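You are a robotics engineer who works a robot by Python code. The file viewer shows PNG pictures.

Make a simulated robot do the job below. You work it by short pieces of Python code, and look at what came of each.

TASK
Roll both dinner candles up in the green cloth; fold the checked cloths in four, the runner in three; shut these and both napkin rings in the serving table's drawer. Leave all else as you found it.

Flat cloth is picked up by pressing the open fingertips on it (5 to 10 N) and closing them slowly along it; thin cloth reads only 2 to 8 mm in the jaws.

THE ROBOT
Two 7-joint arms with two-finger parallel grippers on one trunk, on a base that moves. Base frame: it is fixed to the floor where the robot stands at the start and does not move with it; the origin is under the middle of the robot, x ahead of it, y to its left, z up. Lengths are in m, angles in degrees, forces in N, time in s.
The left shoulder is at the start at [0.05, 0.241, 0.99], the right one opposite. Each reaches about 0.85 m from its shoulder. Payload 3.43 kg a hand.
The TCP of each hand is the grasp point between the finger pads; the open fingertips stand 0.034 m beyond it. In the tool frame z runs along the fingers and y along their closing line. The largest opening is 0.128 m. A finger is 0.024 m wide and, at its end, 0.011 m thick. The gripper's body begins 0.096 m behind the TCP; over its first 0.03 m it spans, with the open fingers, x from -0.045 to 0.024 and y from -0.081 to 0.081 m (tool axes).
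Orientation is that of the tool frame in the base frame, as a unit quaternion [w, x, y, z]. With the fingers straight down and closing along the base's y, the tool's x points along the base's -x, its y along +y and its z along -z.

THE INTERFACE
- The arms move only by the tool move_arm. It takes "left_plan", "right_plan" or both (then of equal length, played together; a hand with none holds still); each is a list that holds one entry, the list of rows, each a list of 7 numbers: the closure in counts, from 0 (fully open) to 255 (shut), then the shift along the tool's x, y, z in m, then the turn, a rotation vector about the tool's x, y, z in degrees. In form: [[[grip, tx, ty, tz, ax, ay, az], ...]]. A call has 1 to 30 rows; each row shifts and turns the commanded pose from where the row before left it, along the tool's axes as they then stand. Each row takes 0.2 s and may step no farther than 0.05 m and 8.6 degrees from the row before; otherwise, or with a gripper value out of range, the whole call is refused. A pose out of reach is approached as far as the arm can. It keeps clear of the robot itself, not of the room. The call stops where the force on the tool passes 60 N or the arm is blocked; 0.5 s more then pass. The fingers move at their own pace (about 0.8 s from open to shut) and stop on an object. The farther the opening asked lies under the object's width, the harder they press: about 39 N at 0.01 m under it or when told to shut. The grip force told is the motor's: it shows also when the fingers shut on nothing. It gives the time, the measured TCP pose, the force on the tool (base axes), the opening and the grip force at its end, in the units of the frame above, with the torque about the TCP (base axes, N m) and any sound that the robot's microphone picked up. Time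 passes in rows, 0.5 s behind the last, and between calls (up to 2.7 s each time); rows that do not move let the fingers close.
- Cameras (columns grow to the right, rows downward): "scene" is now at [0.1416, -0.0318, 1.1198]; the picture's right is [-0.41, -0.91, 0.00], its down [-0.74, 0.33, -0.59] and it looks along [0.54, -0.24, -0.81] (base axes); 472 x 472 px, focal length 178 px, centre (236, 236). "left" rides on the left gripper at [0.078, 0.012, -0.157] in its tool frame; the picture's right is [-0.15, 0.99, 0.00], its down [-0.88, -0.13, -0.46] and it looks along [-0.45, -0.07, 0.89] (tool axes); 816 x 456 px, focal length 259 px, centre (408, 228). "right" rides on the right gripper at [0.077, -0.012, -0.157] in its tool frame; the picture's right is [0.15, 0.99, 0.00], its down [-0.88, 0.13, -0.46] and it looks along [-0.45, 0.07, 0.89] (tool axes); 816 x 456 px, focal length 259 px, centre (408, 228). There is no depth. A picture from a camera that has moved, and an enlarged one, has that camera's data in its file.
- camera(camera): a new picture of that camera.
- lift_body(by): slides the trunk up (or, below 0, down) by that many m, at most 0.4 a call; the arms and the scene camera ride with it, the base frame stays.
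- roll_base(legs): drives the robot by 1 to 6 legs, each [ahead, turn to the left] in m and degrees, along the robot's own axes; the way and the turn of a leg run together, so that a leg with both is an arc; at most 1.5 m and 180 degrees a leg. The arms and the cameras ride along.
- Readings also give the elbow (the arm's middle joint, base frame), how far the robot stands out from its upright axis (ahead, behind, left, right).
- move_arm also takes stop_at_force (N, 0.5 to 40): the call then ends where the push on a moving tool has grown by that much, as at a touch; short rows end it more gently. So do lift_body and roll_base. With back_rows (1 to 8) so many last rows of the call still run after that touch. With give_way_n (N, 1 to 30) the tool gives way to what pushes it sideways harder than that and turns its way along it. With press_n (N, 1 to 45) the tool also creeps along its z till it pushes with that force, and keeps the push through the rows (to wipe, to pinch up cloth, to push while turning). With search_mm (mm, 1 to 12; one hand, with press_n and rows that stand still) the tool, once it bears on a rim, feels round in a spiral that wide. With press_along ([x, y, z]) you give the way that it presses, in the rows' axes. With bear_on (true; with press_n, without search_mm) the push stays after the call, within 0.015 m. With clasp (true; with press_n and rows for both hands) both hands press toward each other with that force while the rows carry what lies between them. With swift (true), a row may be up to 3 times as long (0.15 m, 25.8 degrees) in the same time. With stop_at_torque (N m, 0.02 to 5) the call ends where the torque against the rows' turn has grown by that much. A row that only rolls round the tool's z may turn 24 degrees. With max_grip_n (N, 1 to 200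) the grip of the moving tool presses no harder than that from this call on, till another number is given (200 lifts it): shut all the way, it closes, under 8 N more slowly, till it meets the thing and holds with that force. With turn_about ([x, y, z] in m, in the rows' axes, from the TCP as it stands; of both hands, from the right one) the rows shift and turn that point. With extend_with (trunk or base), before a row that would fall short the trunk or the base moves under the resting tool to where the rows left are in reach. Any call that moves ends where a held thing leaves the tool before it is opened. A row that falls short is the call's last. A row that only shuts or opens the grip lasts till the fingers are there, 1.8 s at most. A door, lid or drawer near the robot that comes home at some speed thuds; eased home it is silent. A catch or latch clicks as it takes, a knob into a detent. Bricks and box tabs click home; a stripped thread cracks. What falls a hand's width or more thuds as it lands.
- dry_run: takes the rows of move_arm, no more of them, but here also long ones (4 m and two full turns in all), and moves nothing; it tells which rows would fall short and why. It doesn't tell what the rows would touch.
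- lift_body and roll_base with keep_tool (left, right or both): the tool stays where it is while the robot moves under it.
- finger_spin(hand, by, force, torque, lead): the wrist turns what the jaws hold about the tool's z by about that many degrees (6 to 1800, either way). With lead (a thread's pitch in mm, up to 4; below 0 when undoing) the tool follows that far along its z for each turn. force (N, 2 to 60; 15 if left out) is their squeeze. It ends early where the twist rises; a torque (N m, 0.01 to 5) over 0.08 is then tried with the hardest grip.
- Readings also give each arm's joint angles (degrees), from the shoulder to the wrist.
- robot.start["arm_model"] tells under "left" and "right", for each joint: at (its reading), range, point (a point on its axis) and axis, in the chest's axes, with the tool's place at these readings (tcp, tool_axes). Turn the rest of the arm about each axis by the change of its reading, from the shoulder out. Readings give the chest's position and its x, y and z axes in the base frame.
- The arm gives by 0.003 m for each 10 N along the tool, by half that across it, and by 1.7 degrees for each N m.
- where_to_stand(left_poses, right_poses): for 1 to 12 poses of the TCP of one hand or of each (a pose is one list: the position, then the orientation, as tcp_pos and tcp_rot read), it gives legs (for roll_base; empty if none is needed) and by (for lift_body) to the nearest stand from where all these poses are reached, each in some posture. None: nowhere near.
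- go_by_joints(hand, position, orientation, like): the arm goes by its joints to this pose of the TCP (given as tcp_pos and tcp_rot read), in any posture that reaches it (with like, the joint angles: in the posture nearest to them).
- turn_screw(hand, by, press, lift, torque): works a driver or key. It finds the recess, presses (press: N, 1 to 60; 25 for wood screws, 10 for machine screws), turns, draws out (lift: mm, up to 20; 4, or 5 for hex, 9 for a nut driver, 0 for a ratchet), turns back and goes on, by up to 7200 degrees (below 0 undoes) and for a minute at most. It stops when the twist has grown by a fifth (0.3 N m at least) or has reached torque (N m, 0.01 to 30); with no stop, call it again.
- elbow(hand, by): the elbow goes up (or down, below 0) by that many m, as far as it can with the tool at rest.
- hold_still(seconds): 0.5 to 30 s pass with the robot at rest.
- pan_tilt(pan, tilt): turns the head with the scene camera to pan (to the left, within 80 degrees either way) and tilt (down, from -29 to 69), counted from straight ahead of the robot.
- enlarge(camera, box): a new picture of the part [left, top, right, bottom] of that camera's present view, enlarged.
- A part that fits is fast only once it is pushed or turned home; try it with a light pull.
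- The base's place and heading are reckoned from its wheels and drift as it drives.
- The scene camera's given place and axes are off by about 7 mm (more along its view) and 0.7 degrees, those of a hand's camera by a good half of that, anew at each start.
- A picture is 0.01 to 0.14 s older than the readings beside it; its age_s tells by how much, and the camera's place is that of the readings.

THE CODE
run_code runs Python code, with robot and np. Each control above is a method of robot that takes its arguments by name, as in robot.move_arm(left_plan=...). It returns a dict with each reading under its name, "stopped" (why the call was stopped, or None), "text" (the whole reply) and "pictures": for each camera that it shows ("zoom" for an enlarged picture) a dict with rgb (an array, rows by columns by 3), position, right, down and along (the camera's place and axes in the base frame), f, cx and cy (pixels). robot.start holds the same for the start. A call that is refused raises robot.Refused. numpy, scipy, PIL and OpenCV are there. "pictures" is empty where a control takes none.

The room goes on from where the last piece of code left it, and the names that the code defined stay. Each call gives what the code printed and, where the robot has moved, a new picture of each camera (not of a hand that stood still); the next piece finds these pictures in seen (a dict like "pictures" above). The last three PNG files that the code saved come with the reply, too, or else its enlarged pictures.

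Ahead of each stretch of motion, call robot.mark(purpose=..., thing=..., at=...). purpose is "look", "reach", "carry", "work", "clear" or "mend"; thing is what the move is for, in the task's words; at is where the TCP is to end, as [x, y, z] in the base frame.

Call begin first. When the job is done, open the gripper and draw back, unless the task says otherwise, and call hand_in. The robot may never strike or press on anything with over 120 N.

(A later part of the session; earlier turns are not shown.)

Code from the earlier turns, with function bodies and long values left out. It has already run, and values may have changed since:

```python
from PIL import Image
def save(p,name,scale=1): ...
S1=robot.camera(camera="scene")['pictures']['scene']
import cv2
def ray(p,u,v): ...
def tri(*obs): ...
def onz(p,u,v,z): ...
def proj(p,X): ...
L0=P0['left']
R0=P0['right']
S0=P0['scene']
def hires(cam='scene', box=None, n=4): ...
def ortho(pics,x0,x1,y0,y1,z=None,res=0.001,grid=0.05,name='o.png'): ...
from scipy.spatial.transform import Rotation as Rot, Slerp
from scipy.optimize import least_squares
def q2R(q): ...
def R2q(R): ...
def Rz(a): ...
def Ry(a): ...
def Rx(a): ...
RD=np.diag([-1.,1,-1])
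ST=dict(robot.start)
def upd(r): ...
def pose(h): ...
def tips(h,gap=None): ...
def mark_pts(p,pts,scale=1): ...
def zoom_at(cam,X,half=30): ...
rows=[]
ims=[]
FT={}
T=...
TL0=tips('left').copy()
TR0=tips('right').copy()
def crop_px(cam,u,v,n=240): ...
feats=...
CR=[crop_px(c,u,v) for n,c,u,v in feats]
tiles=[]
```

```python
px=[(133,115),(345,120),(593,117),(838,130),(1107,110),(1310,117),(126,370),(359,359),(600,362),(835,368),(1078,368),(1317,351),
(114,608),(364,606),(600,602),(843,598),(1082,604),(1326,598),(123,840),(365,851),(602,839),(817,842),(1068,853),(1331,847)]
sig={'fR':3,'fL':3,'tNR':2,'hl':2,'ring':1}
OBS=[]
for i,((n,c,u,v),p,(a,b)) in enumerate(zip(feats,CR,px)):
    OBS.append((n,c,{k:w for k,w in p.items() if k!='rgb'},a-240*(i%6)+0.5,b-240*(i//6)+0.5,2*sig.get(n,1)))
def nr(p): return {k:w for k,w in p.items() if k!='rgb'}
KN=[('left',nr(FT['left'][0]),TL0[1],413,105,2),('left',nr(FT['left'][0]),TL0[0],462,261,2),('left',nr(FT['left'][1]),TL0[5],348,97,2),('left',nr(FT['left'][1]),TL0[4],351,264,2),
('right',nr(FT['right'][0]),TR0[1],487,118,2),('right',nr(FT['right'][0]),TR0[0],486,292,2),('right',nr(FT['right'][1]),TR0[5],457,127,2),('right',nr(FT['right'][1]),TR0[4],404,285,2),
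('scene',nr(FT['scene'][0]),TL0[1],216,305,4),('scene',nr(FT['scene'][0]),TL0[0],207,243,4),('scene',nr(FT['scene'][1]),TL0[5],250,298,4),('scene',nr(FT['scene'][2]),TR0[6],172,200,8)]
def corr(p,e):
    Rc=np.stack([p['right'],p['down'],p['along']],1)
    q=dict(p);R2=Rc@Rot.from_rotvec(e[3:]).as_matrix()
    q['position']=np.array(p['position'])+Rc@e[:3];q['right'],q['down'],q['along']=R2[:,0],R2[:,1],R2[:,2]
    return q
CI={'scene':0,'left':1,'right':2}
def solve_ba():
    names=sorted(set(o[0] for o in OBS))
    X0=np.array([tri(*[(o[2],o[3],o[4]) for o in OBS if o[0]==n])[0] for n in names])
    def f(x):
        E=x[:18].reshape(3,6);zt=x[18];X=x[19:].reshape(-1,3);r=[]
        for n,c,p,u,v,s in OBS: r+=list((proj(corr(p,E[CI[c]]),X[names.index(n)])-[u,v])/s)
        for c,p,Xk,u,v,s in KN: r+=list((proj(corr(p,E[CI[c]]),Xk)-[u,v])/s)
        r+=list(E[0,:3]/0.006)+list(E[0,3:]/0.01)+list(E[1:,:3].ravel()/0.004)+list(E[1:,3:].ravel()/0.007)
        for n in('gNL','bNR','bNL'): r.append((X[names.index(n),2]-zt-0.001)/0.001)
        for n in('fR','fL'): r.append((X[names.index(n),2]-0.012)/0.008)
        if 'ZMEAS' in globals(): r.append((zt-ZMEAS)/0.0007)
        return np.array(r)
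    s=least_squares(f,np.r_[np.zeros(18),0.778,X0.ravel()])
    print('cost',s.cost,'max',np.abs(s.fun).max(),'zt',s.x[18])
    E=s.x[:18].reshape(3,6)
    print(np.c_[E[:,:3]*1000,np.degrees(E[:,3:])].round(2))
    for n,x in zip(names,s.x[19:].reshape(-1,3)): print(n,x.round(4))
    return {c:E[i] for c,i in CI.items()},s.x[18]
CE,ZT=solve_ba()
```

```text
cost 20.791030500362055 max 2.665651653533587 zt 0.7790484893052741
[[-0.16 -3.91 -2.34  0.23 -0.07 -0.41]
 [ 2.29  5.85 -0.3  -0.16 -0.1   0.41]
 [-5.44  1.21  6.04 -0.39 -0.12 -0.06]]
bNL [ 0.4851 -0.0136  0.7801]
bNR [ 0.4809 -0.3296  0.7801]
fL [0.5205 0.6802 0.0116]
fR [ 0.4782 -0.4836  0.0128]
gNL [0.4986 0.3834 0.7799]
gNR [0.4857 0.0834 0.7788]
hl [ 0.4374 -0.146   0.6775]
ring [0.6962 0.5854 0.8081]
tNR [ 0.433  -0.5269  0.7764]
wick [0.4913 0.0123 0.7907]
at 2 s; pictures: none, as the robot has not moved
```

```python
def C(p,cam): return corr(p,CE[cam])
def cam(c): return C(robot.camera(camera=c)['pictures'][c],c)
def zoomX(c,X,half=40):
    return C(zoom_at(c,X,half),c)
def hiresW(c,x0,x1,y0,y1,z=None,n=4):
    # tiles covering a table region
    z=ZT if z is None else z
    b=cam(c);H,W=b['rgb'].shape[:2]
    g=np.array([[x,y,z] for x in np.linspace(x0,x1,40) for y in np.linspace(y0,y1,40)])
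    g=g[(g-b['position'])@b['along']>0.02]
    uv=proj(b,g);m=(uv[:,0]>0)&(uv[:,0]<W)&(uv[:,1]>0)&(uv[:,1]<H);uv=uv[m]
    tw=W//n;th=H//n;out=[b]
    if len(uv)==0: return out
    u0,v0=np.maximum(uv.min(0)-3,0).astype(int)
    for i,j in sorted(set((int((u-u0)//(tw-2)),int((v-v0)//(th-2))) for u,v in uv)):
        l=int(min(u0+i*(tw-2),W-tw));t=int(min(v0+j*(th-2),H-th))
        out.append(C(robot.enlarge(camera=c,box=[l,t,l+tw,t+th])['pictures']['zoom'],c))
    return out
def top(c,x0,x1,y0,y1,z=None,res=0.001,name='o.png',n=4,grid=0.05):
    pics=hiresW(c,x0,x1,y0,y1,z,n);ortho(pics,x0,x1,y0,y1,z=z,res=res,name=name,grid=grid);return pics
# --- arm model
AM=robot.start['arm_model']
def fk(h,q):
    m=AM[h];R=np.eye(3);t=np.zeros(3);pts=[];axs=[]
    for i in range(7):
        a=np.array(m['axis'][i]);a/=np.linalg.norm(a);p=np.array(m['point'][i])
        pts.append(R@p+t);axs.append(R@a)
        Ri=Rot.from_rotvec(a*np.radians(q[i]-m['at'][i])).as_matrix()
        t=R@(p-Ri@p)+t;R=R@Ri
    return R@np.array(m['tcp'])+t,R@np.array(m['tool_axes']).T,np.array(pts),np.array(axs)
def ik(h,P,R,base=None,q0=None,w=0.002):
    if base is None: base=(ST['chest position'][0],ST['chest position'][1],ST['robot x, y, heading'][2],ST['chest position'][2])
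    B=Rz(base[2]);Pc=B.T@(np.array(P)-[base[0],base[1],base[3]]);Rc=B.T@R
    rg=np.array(AM[h]['range']);q0=np.array(ST[h+'_joint angles'] if q0 is None else q0,float)
    q0=np.clip(q0,rg[:,0]+2.1,rg[:,1]-2.1)
    def f(q):
        p,r,_,_=fk(h,q)
        return np.r_[(p-Pc)*100,Rot.from_matrix(r@Rc.T).as_rotvec()*20,(q-q0)*w]
    s=least_squares(f,q0,bounds=(rg[:,0]+2,rg[:,1]-2),x_scale=30)
    pts=fk(h,s.x)[2]@B.T+[base[0],base[1],base[3]]
    return s.x.round(0),round(float(np.linalg.norm(s.fun[:6])),2),pts[3].round(2)
def ori(yaw,lean=0,toward=0):
    # yaw about z from the start orientation; the hand (wrist) leans by 'lean' toward compass direction 'toward'
    ax=np.array([-np.sin(np.radians(toward)),np.cos(np.radians(toward)),0])
    return Rot.from_rotvec(ax*np.radians(lean)).as_matrix()@Rz(yaw)@RD
def tcp(tip,R): return np.array(tip,float)-0.034*R[:,2]
pics=top('scene',0.38,1.15,-0.58,0.75,name='o1.png')
ortho(pics,0.45,1.15,-0.1,0.5,z=ZT+0.011,name='o2.png',res=0.0007)
for bz in(0.99,1.09):
  for b in[(0.2,0.18,0,bz)]:
    print(b)
    for lean in(0,15,25,35):
        R=ori(0,lean,180);print('c2',lean,ik('left',tcp([0.93,0.34,0.783],R),R,b))
    R=ori(0);print('c1',ik('right',tcp([0.6,0.015,0.783],R),R,b))
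    for x,l in((0.51,0),(0.51,-20),(0.62,45)):
        R=ori(-90,l,0);print('L',x,l,ik('left',tcp([x,0.32,0.78],R),R,b))
        R=ori(90,l,0);print('R',x,l,ik('right',tcp([x,0.14,0.78],R),R,b))
```

```text
(0.2, 0.18, 0, 0.99)
c2 0 (array([  96.,   -3., -108.,    8.,  -72.,   83., -170.]), 4.94, array([0.56, 0.38, 1.02]))
c2 15 (array([  97.,   -4., -115.,    8.,  -67.,   78., -169.]), 0.43, array([0.56, 0.38, 1.02]))
c2 25 (array([ 105.,   13., -118.,   48.,  -77.,   61., -146.]), 0.0, array([0.55, 0.47, 1.06]))
c2 35 (array([ 108.,   20., -121.,   67.,  -92.,   50., -128.]), 0.0, array([0.54, 0.51, 1.07]))
c1 (array([ 110.,   43., -101.,  115.,  -76.,   86., -111.]), 0.0, array([ 0.48, -0.26,  1.07]))
L 0.51 0 (array([  78.,   35.,  -63.,  134.,  -85.,  113., -170.]), 1.86, array([0.51, 0.59, 0.94]))
R 0.51 0 (array([  97.,   22.,  -85.,  121.,  -80.,   93., -170.]), 0.0, array([ 0.54, -0.16,  1.03]))
L 0.51 -20 (array([ 139.,   30., -121.,  142.,  -80.,   63., -169.]), 2.32, array([0.44, 0.56, 1.19]))
R 0.51 -20 (array([ 113.,   16.,  -96.,  136.,  -92.,   85., -150.]), 0.0, array([ 0.53, -0.13,  1.1 ]))
L 0.62 45 (array([  77.,   29.,  -66.,   89.,  -67.,  113., -170.]), 13.47, array([0.52, 0.55, 0.93]))
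R 0.62 45 (array([  75.,   15.,  -64.,   80.,  -71.,  113., -170.]), 11.68, array([ 0.55, -0.12,  0.92]))
(0.2, 0.18, 0, 1.09)
c2 0 (array([  88.,   -3., -109.,    8.,  -73.,   75., -169.]), 4.85, array([0.56, 0.38, 1.07]))
c2 15 (array([  87.,   -4., -116.,    8.,  -68.,   68., -168.]), 0.39, array([0.56, 0.38, 1.07]))
c2 25 (array([  96.,   12., -121.,   47.,  -80.,   52., -143.]), 0.0, array([0.56, 0.47, 1.11]))
c2 35 (array([  98.,   18., -125.,   64., -100.,   42., -121.]), 0.0, array([0.55, 0.5 , 1.12]))
c1 (array([  98.,   43., -107.,  115.,  -89.,   77., -108.]), 0.0, array([ 0.49, -0.26,  1.12]))
L 0.51 0 (array([ 123.,   27., -134.,  136.,  -90.,   53., -170.]), 1.53, array([0.49, 0.55, 1.23]))
R 0.51 0 (array([  96.,   20., -104.,  122.,  -91.,   77., -169.]), 0.0, array([ 0.55, -0.15,  1.12]))
L 0.51 -20 (array([ 121.,   21., -132.,  142., -110.,   59., -149.]), 2.29, array([0.51, 0.52, 1.23]))
R 0.51 -20 (array([ 100.,   12., -110.,  136., -113.,   82., -143.]), 0.0, array([ 0.55, -0.11,  1.14]))
L 0.62 45 (array([  66.,   26.,  -66.,   89.,  -82.,  113., -170.]), 14.96, array([0.52, 0.54, 0.98]))
R 0.62 45 (array([  65.,   13.,  -63.,   80.,  -85.,  113., -170.]), 13.41, array([ 0.53, -0.11,  0.97]))
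at 2 s; pictures: o1.png, o2.png
```

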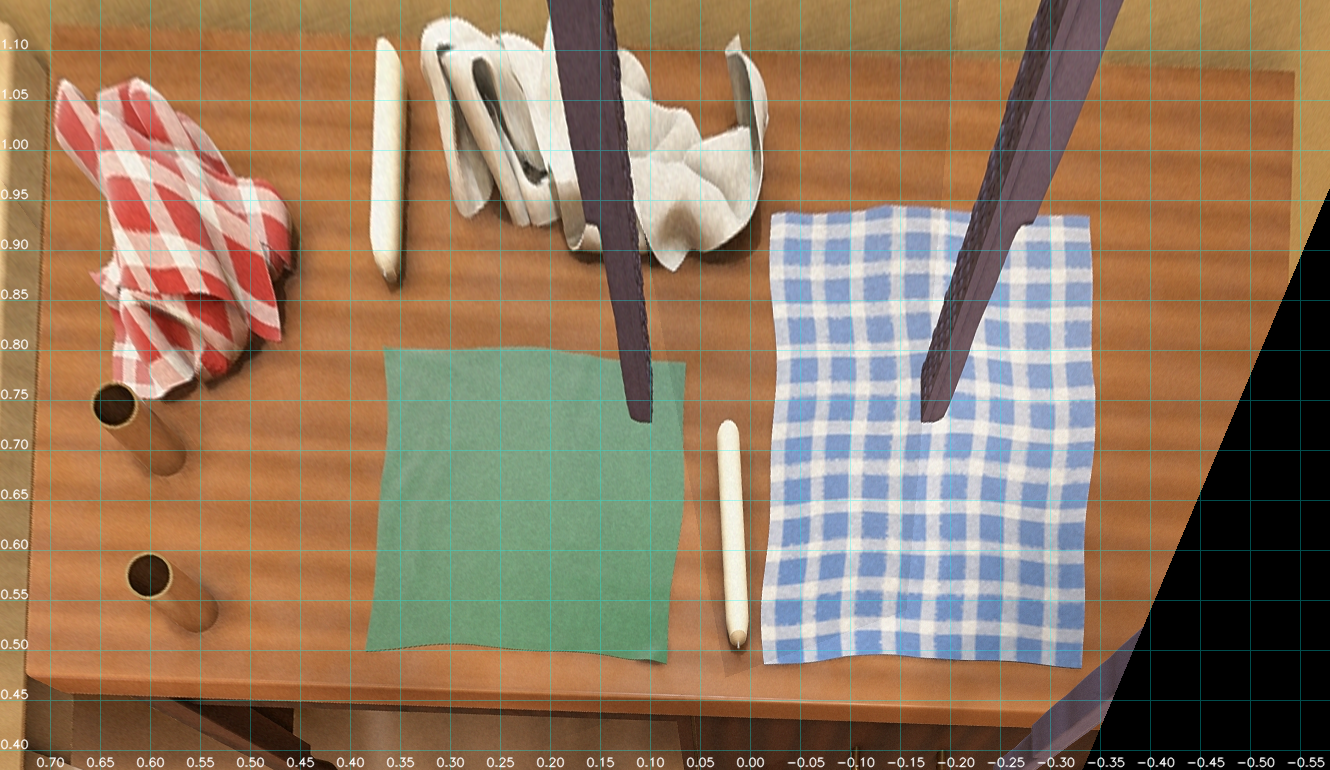

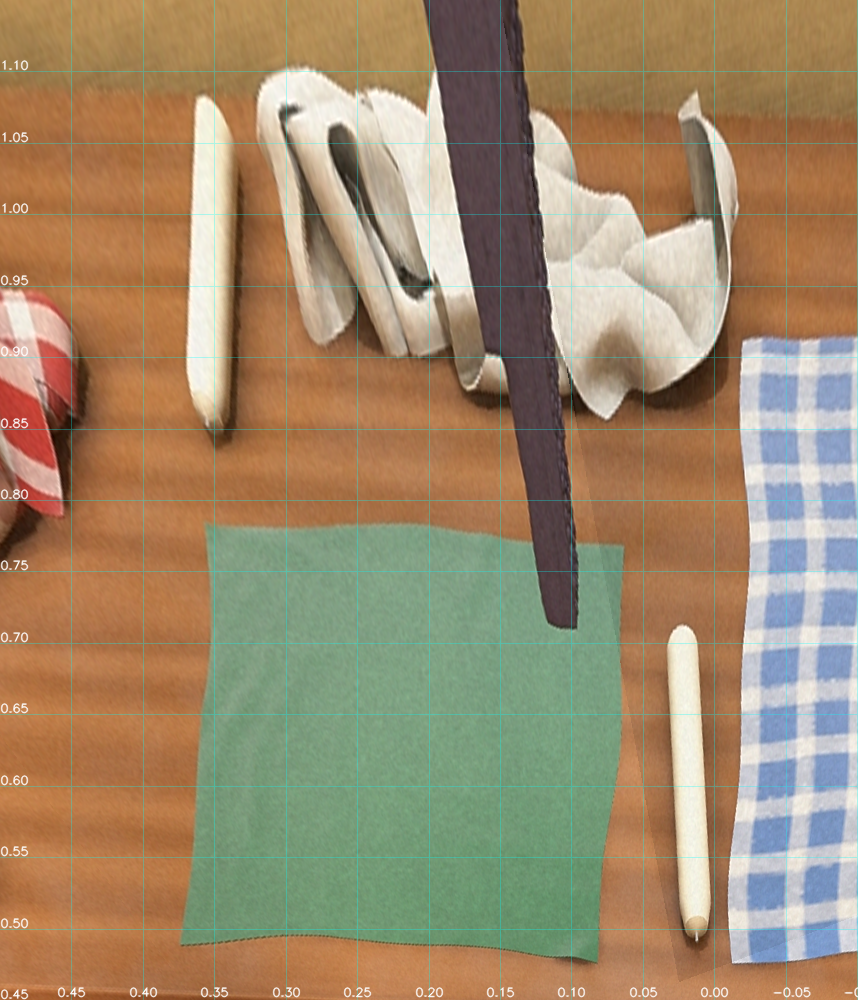

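```python
def show(r,hands=('left','right')):
    upd(r)
    print('t',r.get('time_s'),'stopped:',r.get('stopped'))
    for h in hands:
        if h+'_tcp_pos' in ST:
            p,R=pose(h)
            print(h,'tip',(p+0.034*R[:,2]).round(4),'z',R[:,2].round(2),'F',ST[h+'_force'],'gap',ST[h+'_finger_gap'],'gf',ST[h+'_grip_force'],'q',np.round(ST[h+'_joint angles']).astype(int).tolist())
    known=('time_s','left_','right_','trunk travel','robot x','stands out','chest','head pan')
    ex=[l for l in r['text'].split('\n') if l.strip() and not l.startswith(known)]
    if ex: print(' | '.join(ex))
    return r
robot.mark(purpose="reach",thing="dinner candles",at=[0.6,0.19,1.14])
show(robot.lift_body(by=0.14))
r=show(robot.roll_base(legs=[[0,70],[0.1,0],[0.18,-71.3]]))
print(r['robot x, y, heading'],r['stands out'],r['chest position'])
r=upd(robot.pan_tilt(pan=0,tilt=52))
```

```text
t 3.8 stopped: None
left tip [ 0.4401 -0.0016  1.1051] z [-0.  0. -1.] F [0.4, 0.9, -0.6] gap 0.128 gf 0.1 q [129, 6, -101, 70, -52, 98, -117]
right tip [ 0.3397 -0.2798  0.9693] z [-0. -0. -1.] F [-0.2, 0.1, -0.9] gap 0.128 gf 0.1 q [119, 68, -100, 126, -71, 98, -122]
t 11.3 stopped: None
left tip [0.6049 0.1845 1.1062] z [-0.  0. -1.] F [0.7, -0.4, -0.8] gap 0.128 gf 0.0 q [129, 6, -100, 70, -52, 98, -117]
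right tip [ 0.5016 -0.093   0.9698] z [-0. -0. -1.] F [-0.2, -0.4, -0.7] gap 0.128 gf 0.1 q [119, 68, -100, 126, -71, 98, -122]
[0.1633, 0.1942, -0.6] [0.49, 0.28, 0.32, 0.58] [0.1652, 0.1913, 1.1298]
at 13 s; pictures: scene, right, left
```

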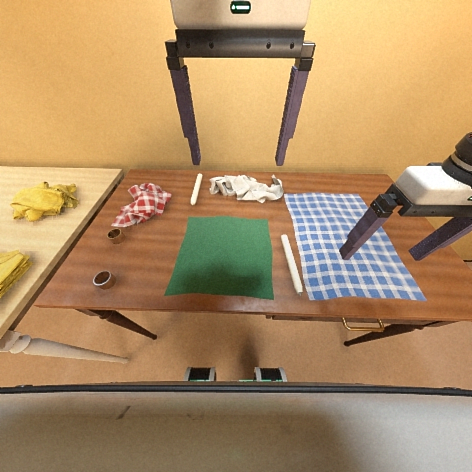

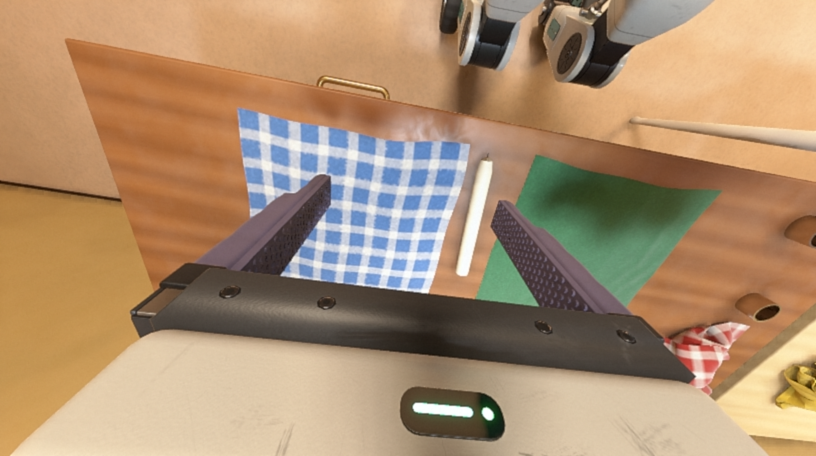

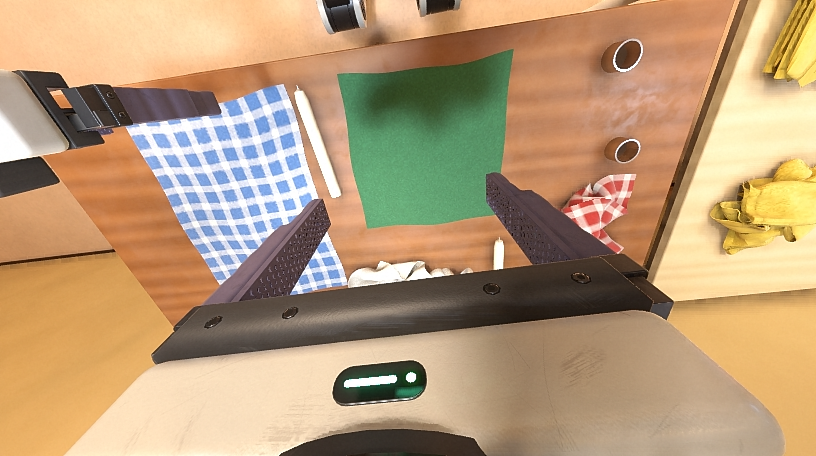

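```python
A1=top('scene',0.40,1.15,-0.58,0.75,name='o1.png',z=ZT+0.001)
A2=top('left',0.40,1.0,-0.4,0.75,name='o2.png',z=ZT+0.001)
A3=top('right',0.40,0.9,-0.58,0.5,name='o3.png',z=ZT+0.001)
```

```text
at 13 s; pictures: o1.png, o2.png, o3.png
```

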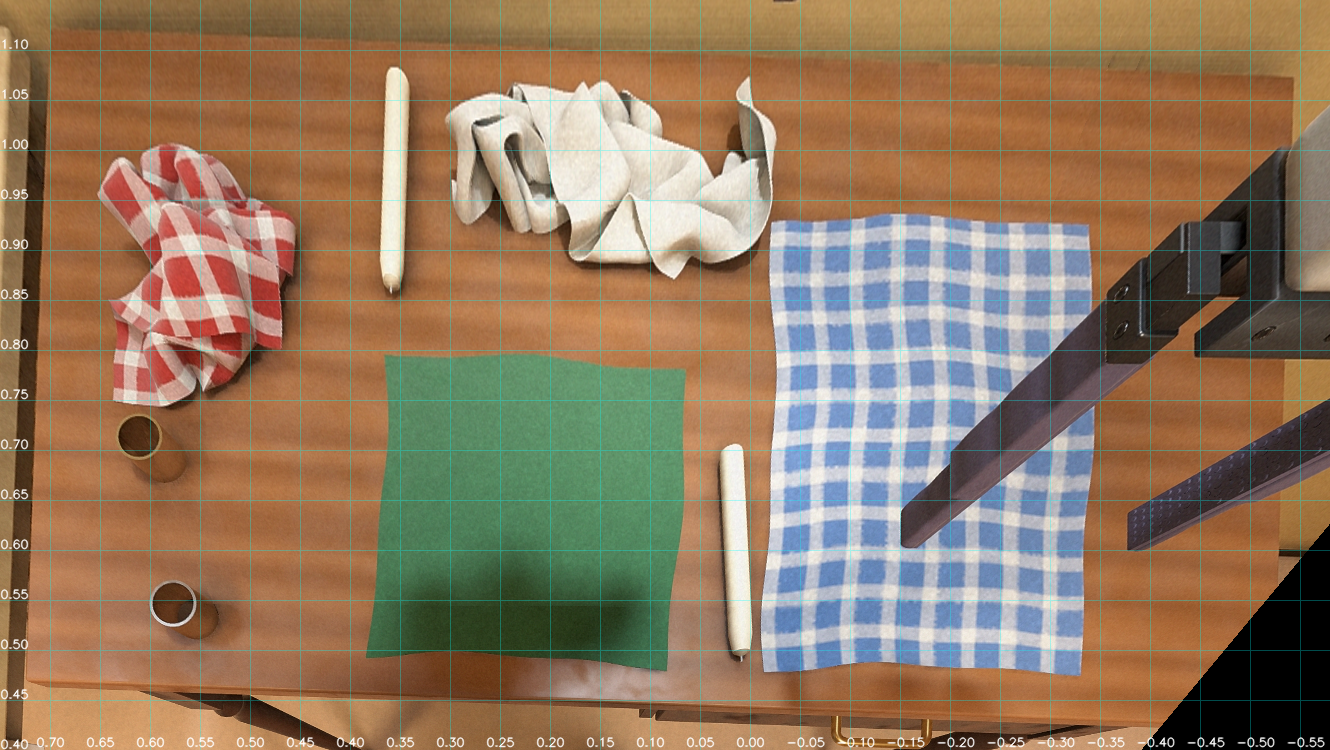

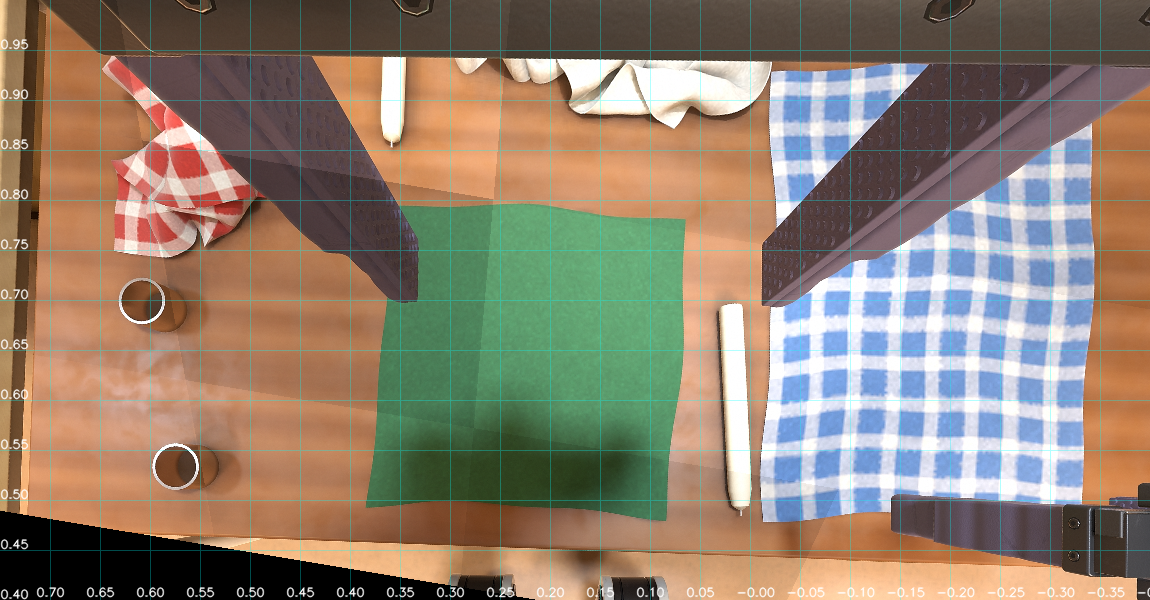

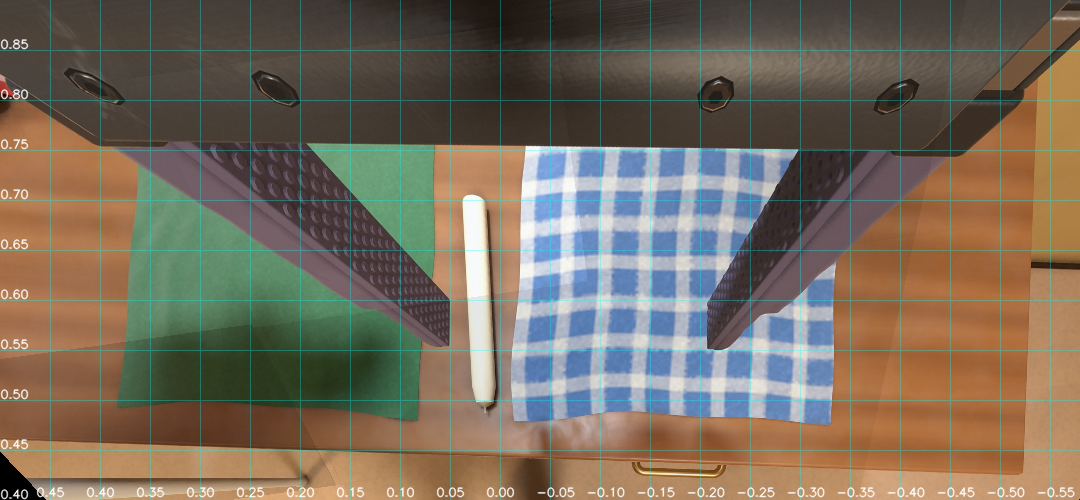

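```python
from scipy.interpolate import PchipInterpolator
YAW={'left':0.,'right':0.};GR={'left':0,'right':0}
def OR(yaw,lx=0,ly=0):
    return Rot.from_rotvec(np.radians([-ly,lx,0])).as_matrix()@Rz(yaw)@RD
def cnt(gap): return float(np.clip(255*(1-gap/0.128),0,255))
def state(h):
    p,R=pose(h);u=-R[:,2];a=np.degrees(np.arccos(np.clip(u[2],-1,1)));n=np.hypot(u[0],u[1])
    lx,ly=(a*u[0]/n,a*u[1]/n) if n>1e-9 else (0,0)
    M=Rot.from_rotvec(np.radians([-ly,lx,0])).as_matrix().T@R@RD.T
    y=np.degrees(np.arctan2(M[1,0],M[0,0]));y+=360*np.round((YAW[h]-y)/360)
    return np.r_[p+0.034*R[:,2],y,lx,ly,GR[h]]
def K(p=None,yaw=None,lx=None,ly=None,gap=None,n=1,d=None): return dict(p=p,yaw=yaw,lx=lx,ly=ly,gap=gap,n=n,d=d)
def keys(h,ks,s0=None):
    S=[state(h) if s0 is None else np.array(s0,float)]
    for k in ks:
        s=S[-1].copy()
        if k['p'] is not None: s[:3]=k['p']
        if k['d'] is not None: s[:3]+=k['d']
        for i,nm in((3,'yaw'),(4,'lx'),(5,'ly')):
            if k[nm] is not None: s[i]=k[nm]
        if k['gap'] is not None: s[6]=cnt(k['gap'])
        S.append(s)
    return np.array(S)
def torows(S):
    out=[];Rp=OR(*S[0,3:6]);pp=tcp(S[0,:3],Rp)
    for s in S[1:]:
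        R=OR(*s[3:6]);p=tcp(s[:3],R)
        out.append([int(round(s[6]))]+[float(v) for v in Rp.T@(p-pp)]+[float(v) for v in np.degrees(Rot.from_matrix(Rp.T@R).as_rotvec())])
        Rp,pp=R,p
    return out
def plan(L=None,R=None,v=0.046,w=8.4,s0=None):
    H={h:k for h,k in(('left',L),('right',R)) if k}
    KS={h:keys(h,k,None if s0 is None else s0.get(h)) for h,k in H.items()}
    m=len(next(iter(H.values())));assert all(len(k)==m for k in H.values())
    n=np.array([max(k[i]['n'] for k in H.values()) for i in range(m)])
    for it in range(400):
        t=np.r_[0,np.cumsum(n)];bad=set();SS={};RW={}
        for h in H:
            tt=np.arange(t[-1]+1)
            lin=np.stack([np.interp(tt,t,KS[h][:,j]) for j in range(7)],1)
            S=PchipInterpolator(t,KS[h],axis=0)(tt) if m>1 else lin.copy()
            S[:,3:6]=0.4*S[:,3:6]+0.6*lin[:,3:6];S[:,6]=lin[:,6]
            SS[h]=S;RW[h]=torows(S);a=np.array(RW[h])
            for i in np.where((np.linalg.norm(a[:,1:4],axis=1)>v)|(np.linalg.norm(a[:,4:7],axis=1)>w))[0]:
                bad.add(int(np.searchsorted(t,i,side='right')-1))
        if not bad: break
        for b in bad: n[b]+=1
    return SS,RW,n
def sim(SS,step=3,base=None,q0=None):
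    for h,S in SS.items():
        q=None if q0 is None else q0.get(h)
        for i in range(1,len(S)):
            R=OR(*S[i,3:6]);q,e,el=ik(h,tcp(S[i,:3],R),R,base,q)
            if i%step==0 or i==len(S)-1: print(h,i,S[i,:3].round(3),S[i,3:6].round(0),q.astype(int),e,el)
def dry(L=None,R=None,**kw):
    SS,RW,n=plan(L,R,**kw);N=int(n.sum());print('rows',n,N)
    if N>30:
        idx=np.unique(np.round(np.linspace(0,N,31)).astype(int));RW={h:torows(S[idx]) for h,S in SS.items()}
    r=robot.dry_run(**{h+'_plan':[x] for h,x in RW.items()});print(r['text'])
    return SS
LAST={}
def go(L=None,R=None,v=0.046,w=8.4,s0=None,quiet=False,**kw):
    SS,RW,n=plan(L,R,v,w,s0);N=int(n.sum());parts=int(np.ceil(N/30));cut=np.round(np.linspace(0,N,parts+1)).astype(int)
    for a,b in zip(cut[:-1],cut[1:]):
        r=robot.move_arm(**{h+'_plan':[x[a:b]] for h,x in RW.items()},**kw);upd(r)
        for h in RW: YAW[h]=SS[h][b,3];GR[h]=RW[h][b-1][0];LAST[h]=SS[h][b].copy()
        if r['stopped']: break
    if not quiet or r['stopped']:
        show(r,tuple(RW))
        for h in RW: print('  err',h,((state(h)-SS[h][-1])[:6]*[1e3,1e3,1e3,1,1,1]).round(1),'rows',N)
    return r
c1=np.array([0.59,0.0175]);c2=np.array([0.925,0.3535])
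Lk=[K([0.86,0.352,0.87],yaw=178.6,lx=-30,gap=0.05)]
Rk=[K([0.59,0.0175,0.86],yaw=-177.4,gap=0.045)]
SS=dry(Lk,Rk);sim(SS,4)
SS=dry(Lk+[K([c2[0],c2[1],ZT+0.009])],Rk+[K([c1[0],c1[1],ZT+0.003])]);sim(SS,40)
```

```text
rows [22] 22
every row is in reach
left 4 [0.651 0.215 1.063] [32. -5. -0.] [ 129   10 -110   76  -55   87  -88] 0.0 [0.46 0.47 1.32]
left 8 [0.698 0.245 1.02 ] [ 65. -11.  -0.] [ 129   13 -118   80  -59   76  -59] 0.0 [0.46 0.48 1.31]
left 12 [0.744 0.276 0.977] [ 97. -16.  -0.] [ 127   14 -126   81  -63   65  -28] 0.0 [0.47 0.49 1.3 ]
left 16 [0.79  0.306 0.934] [130. -22.  -0.] [ 124   14 -135   80  -67   53    3] 0.0 [0.48 0.49 1.29]
left 20 [0.837 0.337 0.891] [162. -27.  -0.] [ 120   13 -143   76  -70   41   36] 0.0 [0.49 0.49 1.27]
left 22 [0.86  0.352 0.87 ] [179. -30.  -0.] [ 116   13 -145   73  -73   36   52] 0.0 [0.5  0.49 1.25]
right 4 [ 0.518 -0.073  0.95 ] [-33.   0.   0.] [ 118   64 -104  125  -73   93  -88] 0.0 [ 0.35 -0.32  1.2 ]
right 8 [ 0.534 -0.053  0.93 ] [-65.   0.   0.] [ 117   58 -107  123  -75   88  -54] 0.0 [ 0.37 -0.31  1.2 ]
right 12 [ 0.55  -0.033  0.91 ] [-97.   0.   0.] [ 115   53 -110  120  -77   83  -20] 0.0 [ 0.4  -0.29  1.21]
right 16 [ 0.566 -0.013  0.89 ] [-129.    0.    0.] [ 114   47 -113  116  -77   79   13] 0.0 [ 0.42 -0.27  1.22]
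right 20 [0.582 0.007 0.87 ] [-161.    0.    0.] [ 112   42 -115  112  -78   75   46] 0.0 [ 0.44 -0.25  1.21]
right 22 [0.59  0.018 0.86 ] [-177.    0.    0.] [ 112   39 -117  110  -78   73   62] 0.0 [ 0.45 -0.23  1.21]
rows [30  4] 34
every row is in reach
left 34 [0.925 0.354 0.788] [179. -30.  -0.] [  94    6 -138   40  -66   39   33] 0.0 [0.53 0.45 1.14]
right 34 [0.59  0.018 0.782] [-177.    0.    0.] [ 107   35 -126  108  -84   62   64] 0.0 [ 0.47 -0.22  1.19]
at 13 s; pictures: scene
```

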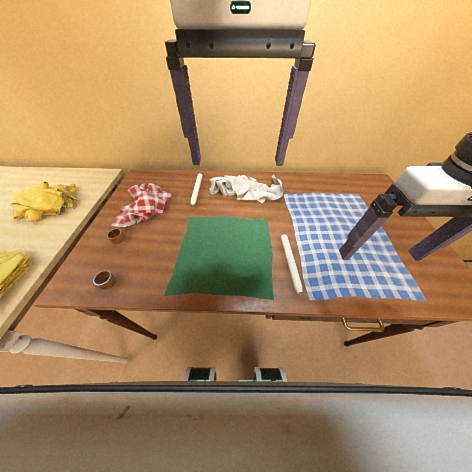

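```python
robot.mark(purpose="reach",thing="dinner candles",at=[0.91,0.353,0.817])
r=go([K([0.885,0.354,0.86],yaw=178.6,lx=-30,gap=0.05)],[K([0.59,0.0175,0.85],yaw=-177.4,gap=0.045)])
B1=top('left',0.72,1.15,-0.1,0.75,name='o1.png',z=ZT+0.011,res=0.0007)
B2=top('right',0.45,0.8,-0.15,0.2,name='o2.png',z=ZT+0.011,res=0.0007)
```

```text
t 17.4 stopped: None
left tip [0.8854 0.3538 0.8602] z [ 0.5  -0.   -0.86] F [-0.1, 0.5, 1.7] gap 0.05 gf 0.0 q [104, 19, -126, 64, -87, 47, 49]
right tip [0.5895 0.0181 0.8505] z [-0.   -0.01 -1.  ] F [-1.4, 0.4, -0.8] gap 0.0448 gf 0.2 q [108, 39, -114, 110, -80, 74, 62]
left joints allow a turn about the tool's z of: [220.0, -120.0] | right joints allow a turn about the tool's z of: [110.0, -230.0]
  err left [ 0.4 -0.2  0.2 -0.1 -0.1  0.2] rows 22
  err right [-0.5  0.6  0.5  0.3  0.2  0.2] rows 22
at 17 s; pictures: scene, right, left, o1.png, o2.png
```

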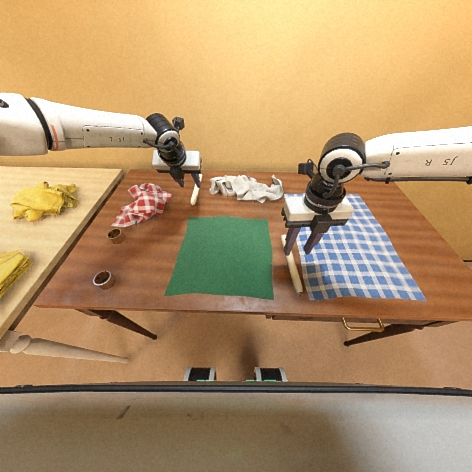

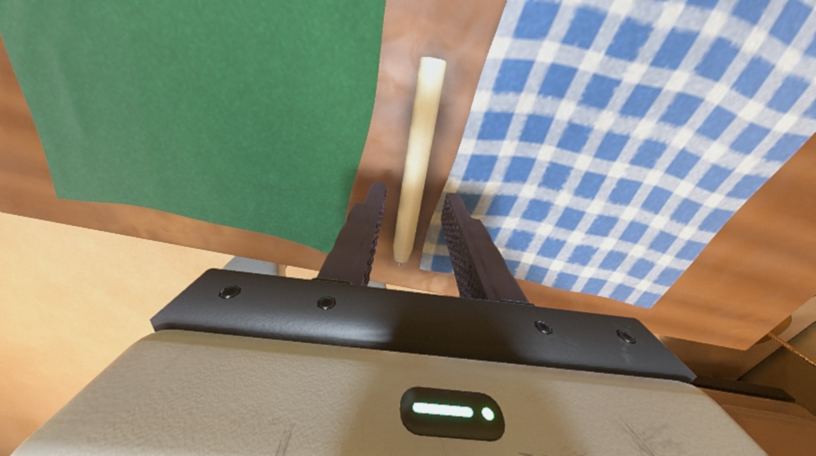

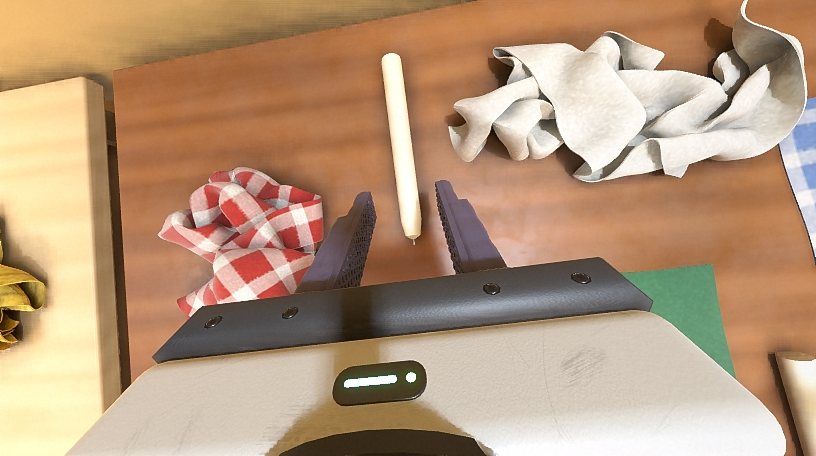

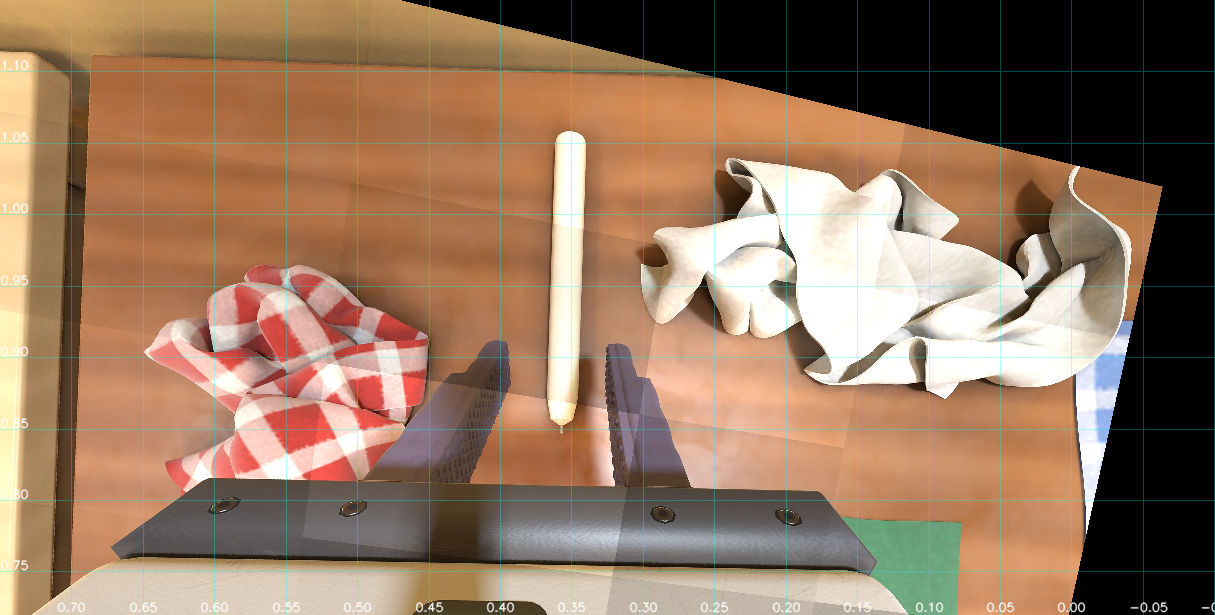

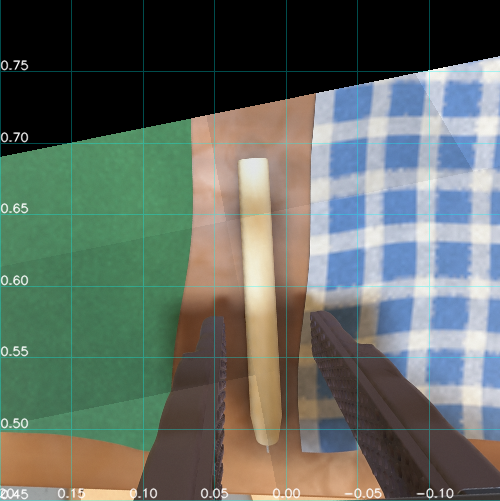

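```python
BS1=hiresW('scene',0.72,1.15,-0.1,0.75,n=6)
r=go([K([0.925,0.354,ZT+0.0085],gap=0.042,n=5),K(gap=0.0,n=1),K(n=2)],[K([0.59,0.018,ZT+0.0035],gap=0.038,n=5),K(gap=0.0,n=1),K(n=2)],max_grip_n=18)
```

```text
t 20.7 stopped: None
left tip [0.9242 0.3536 0.7873] z [ 0.5  -0.   -0.86] F [0.9, 0.7, 1.2] gap 0.0218 gf 19.2 q [90, 10, -122, 41, -84, 43, 36]
right tip [0.5903 0.0185 0.7826] z [ 0.   -0.01 -1.  ] F [0.8, 0.2, 0.4] gap 0.0218 gf 18.2 q [102, 37, -119, 108, -88, 66, 65]
left joints allow a turn about the tool's z of: [200.0, -140.0] | right joints allow a turn about the tool's z of: [110.0, -230.0]
  err left [-0.8 -0.4 -0.2 -0.  -0.1  0.1] rows 8
  err right [ 0.3  0.5  0.1 -0.2 -0.5 -0. ] rows 8
at 21 s; pictures: scene, right, left, 179_zoom.png, 180_zoom.png, 181_zoom.png
```

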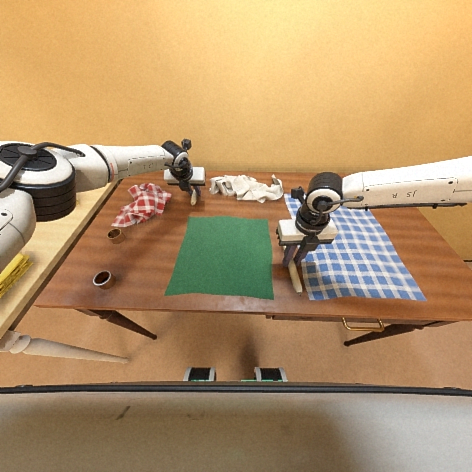

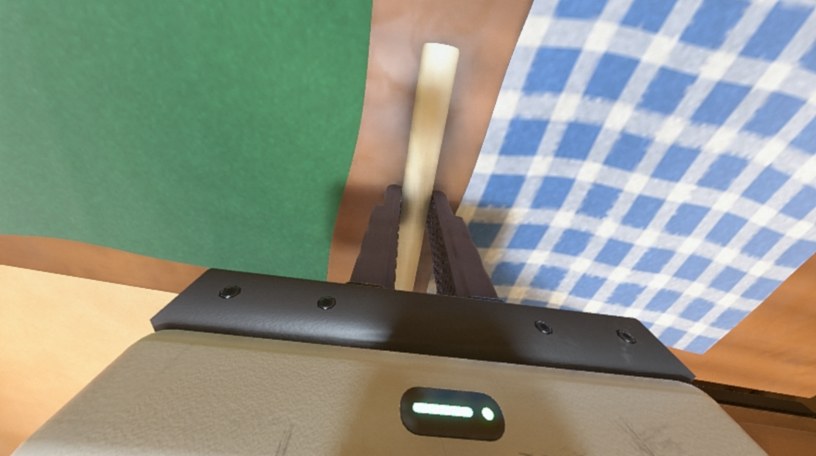

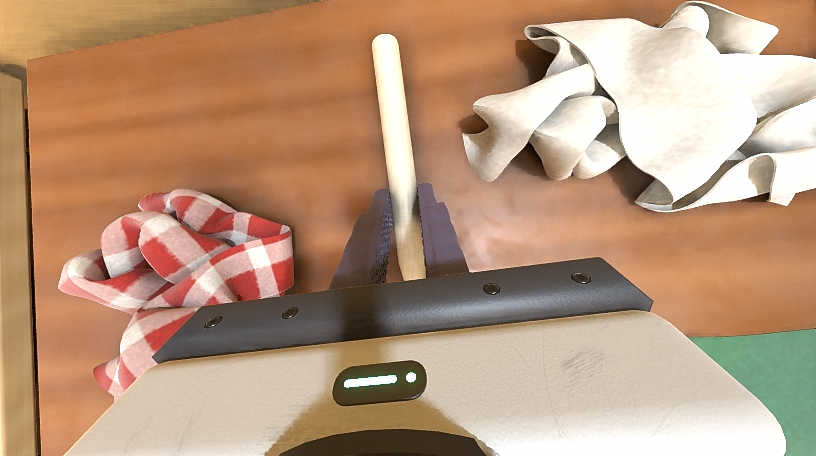

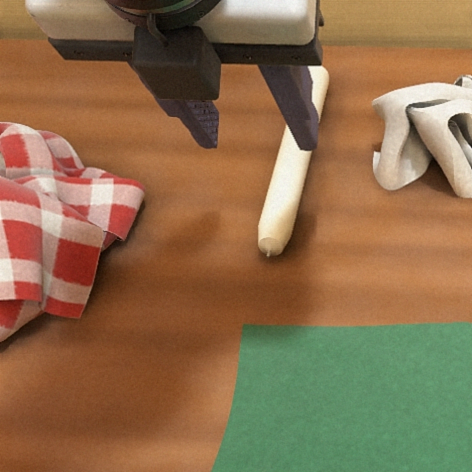

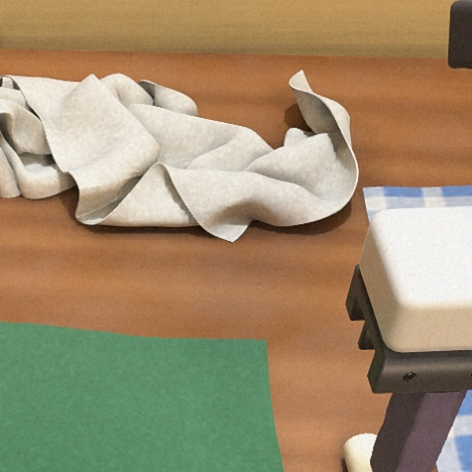

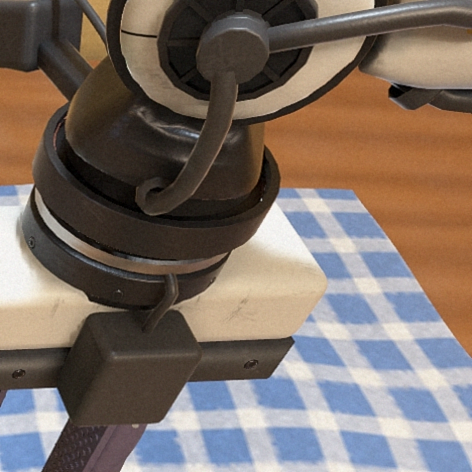

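```python
B1b=hiresW('left',0.8,1.1,0.0,0.7)
robot.mark(purpose="carry",thing="dinner candles",at=[0.663,0.223,0.819])
La=[K(d=[-0.005,0,0.035],n=2),K([0.84,0.42,0.90],yaw=140,lx=-23.4,ly=18.7),K([0.80,0.45,0.90],yaw=125,lx=-17.8,ly=24.1,n=4),K(n=2)]
Ra=[K(d=[0,0.003,0.035],n=2),K([0.661,0.215,0.83],yaw=-273),K([0.663,0.2227,ZT+0.0055],n=4),K(gap=0.036,n=2)]
SS=dry(La,Ra)
r=go(La,Ra)
```

```text
rows [ 2 14  4  2] 22
every row is in reach
t 25.3 stopped: None
left tip [0.8006 0.4497 0.9007] z [ 0.29 -0.4  -0.87] F [1.3, 0.2, 0.9] gap 0.0218 gf 18.9 q [99, 49, -104, 72, -65, 60, -38]
right tip [0.6631 0.2224 0.7859] z [ 0.  0. -1.] F [0.9, 0.6, -0.8] gap 0.0355 gf 0.1 q [97, -3, -116, 66, -72, 69, 156]
left joints allow a turn about the tool's z of: [130.0, -220.0] | right joints allow a turn about the tool's z of: [20.0, -330.0]
  err left [ 0.6 -0.3  0.7  0.3  0.1 -0.2] rows 22
  err right [ 0.1 -0.3  1.4  0.   0.2 -0.3] rows 22
at 25 s; pictures: scene, right, left, 197_zoom.png, 198_zoom.png, 199_zoom.png
```

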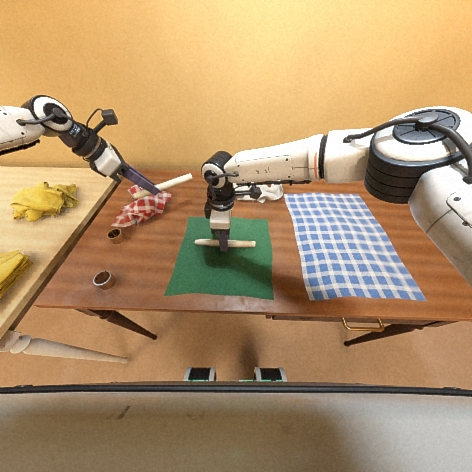

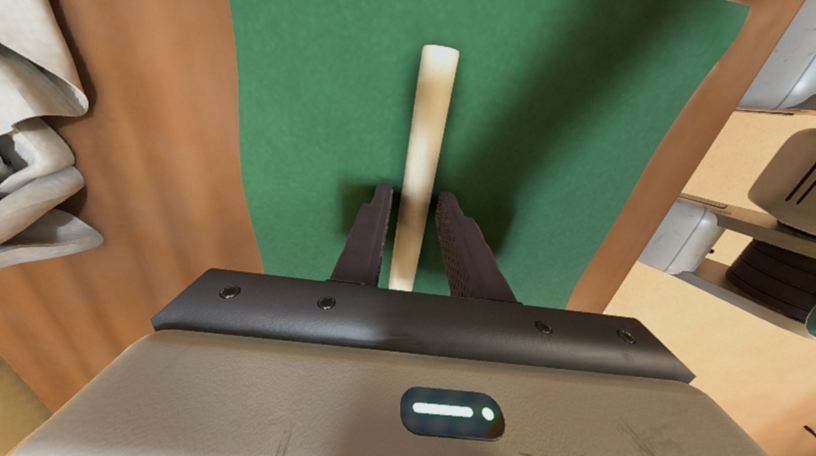

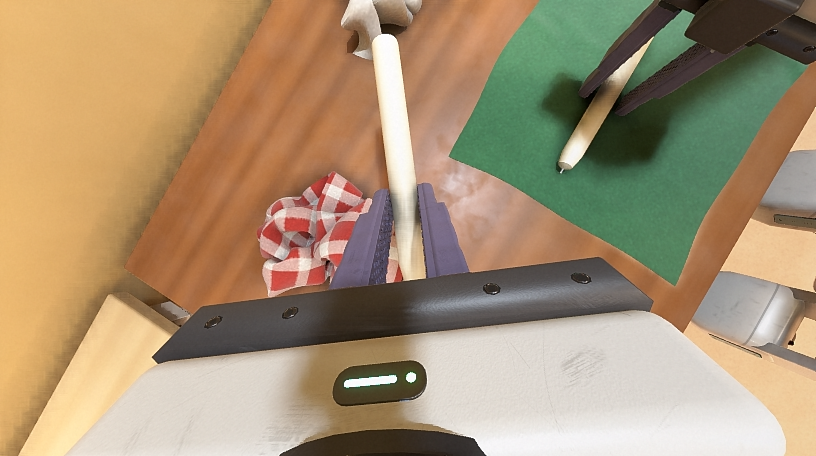

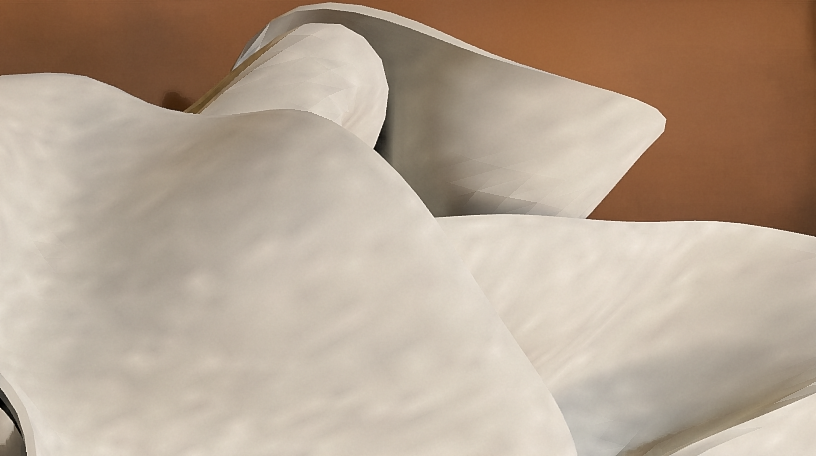

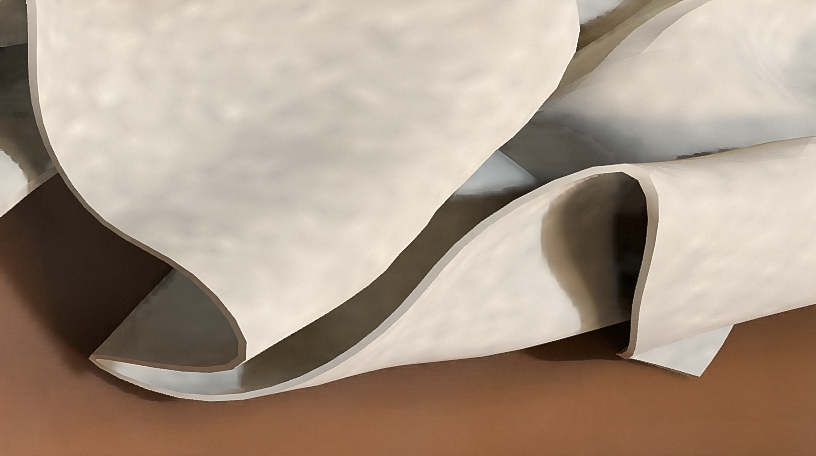

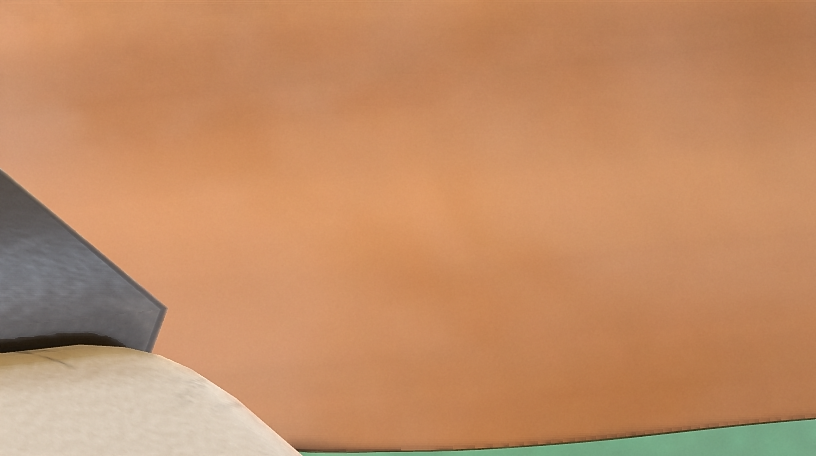

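```python
def blank(): Image.new('RGB',(8,8)).save('blank.png')
A2b=hiresW('left',0.72,1.0,0.42,0.68,n=3);blank()
robot.mark(purpose="carry",thing="dinner candles",at=[0.702,0.263,0.819])
La=[K([0.79,0.445,0.895],yaw=118,lx=-14.7,ly=26.1,n=2),K([0.715,0.36,0.86],yaw=92,lx=-1.8,ly=30,n=5),K([0.703,0.255,0.825],yaw=87,lx=0.84,ly=30,n=4),K([0.702,0.2455,ZT+0.0115],n=4),K(gap=0.031,n=2)]
Ra=[K(d=[0,-0.003,0.04],n=2),K([0.73,0.03,0.86],gap=0.038),K([0.745,-0.03,0.86]),K(),K()]
SS=dry(La,Ra)
r=go(La,Ra)
```

```text
rows [2 6 4 4 2] 18
every row is in reach
t 29.4 stopped: None
left tip [0.7018 0.2455 0.7904] z [-0.01 -0.5  -0.87] F [1.4, -0.7, 1.3] gap 0.0318 gf 0.0 q [86, 32, -104, 77, -64, 55, -58]
right tip [ 0.745  -0.03    0.8597] z [-0.  0. -1.] F [-0.7, 0.9, -0.6] gap 0.0389 gf 0.0 q [104, 26, -117, 66, -70, 77, 126]
left joints allow a turn about the tool's z of: [110.0, -260.0] | right joints allow a turn about the tool's z of: [50.0, -300.0]
  err left [-0.2  0.  -0.2  0.1 -0.  -0.3] rows 18
  err right [ 0.   0.  -0.3  0.   0.2 -0. ] rows 18
at 29 s; pictures: scene, right, left, blank.png
```

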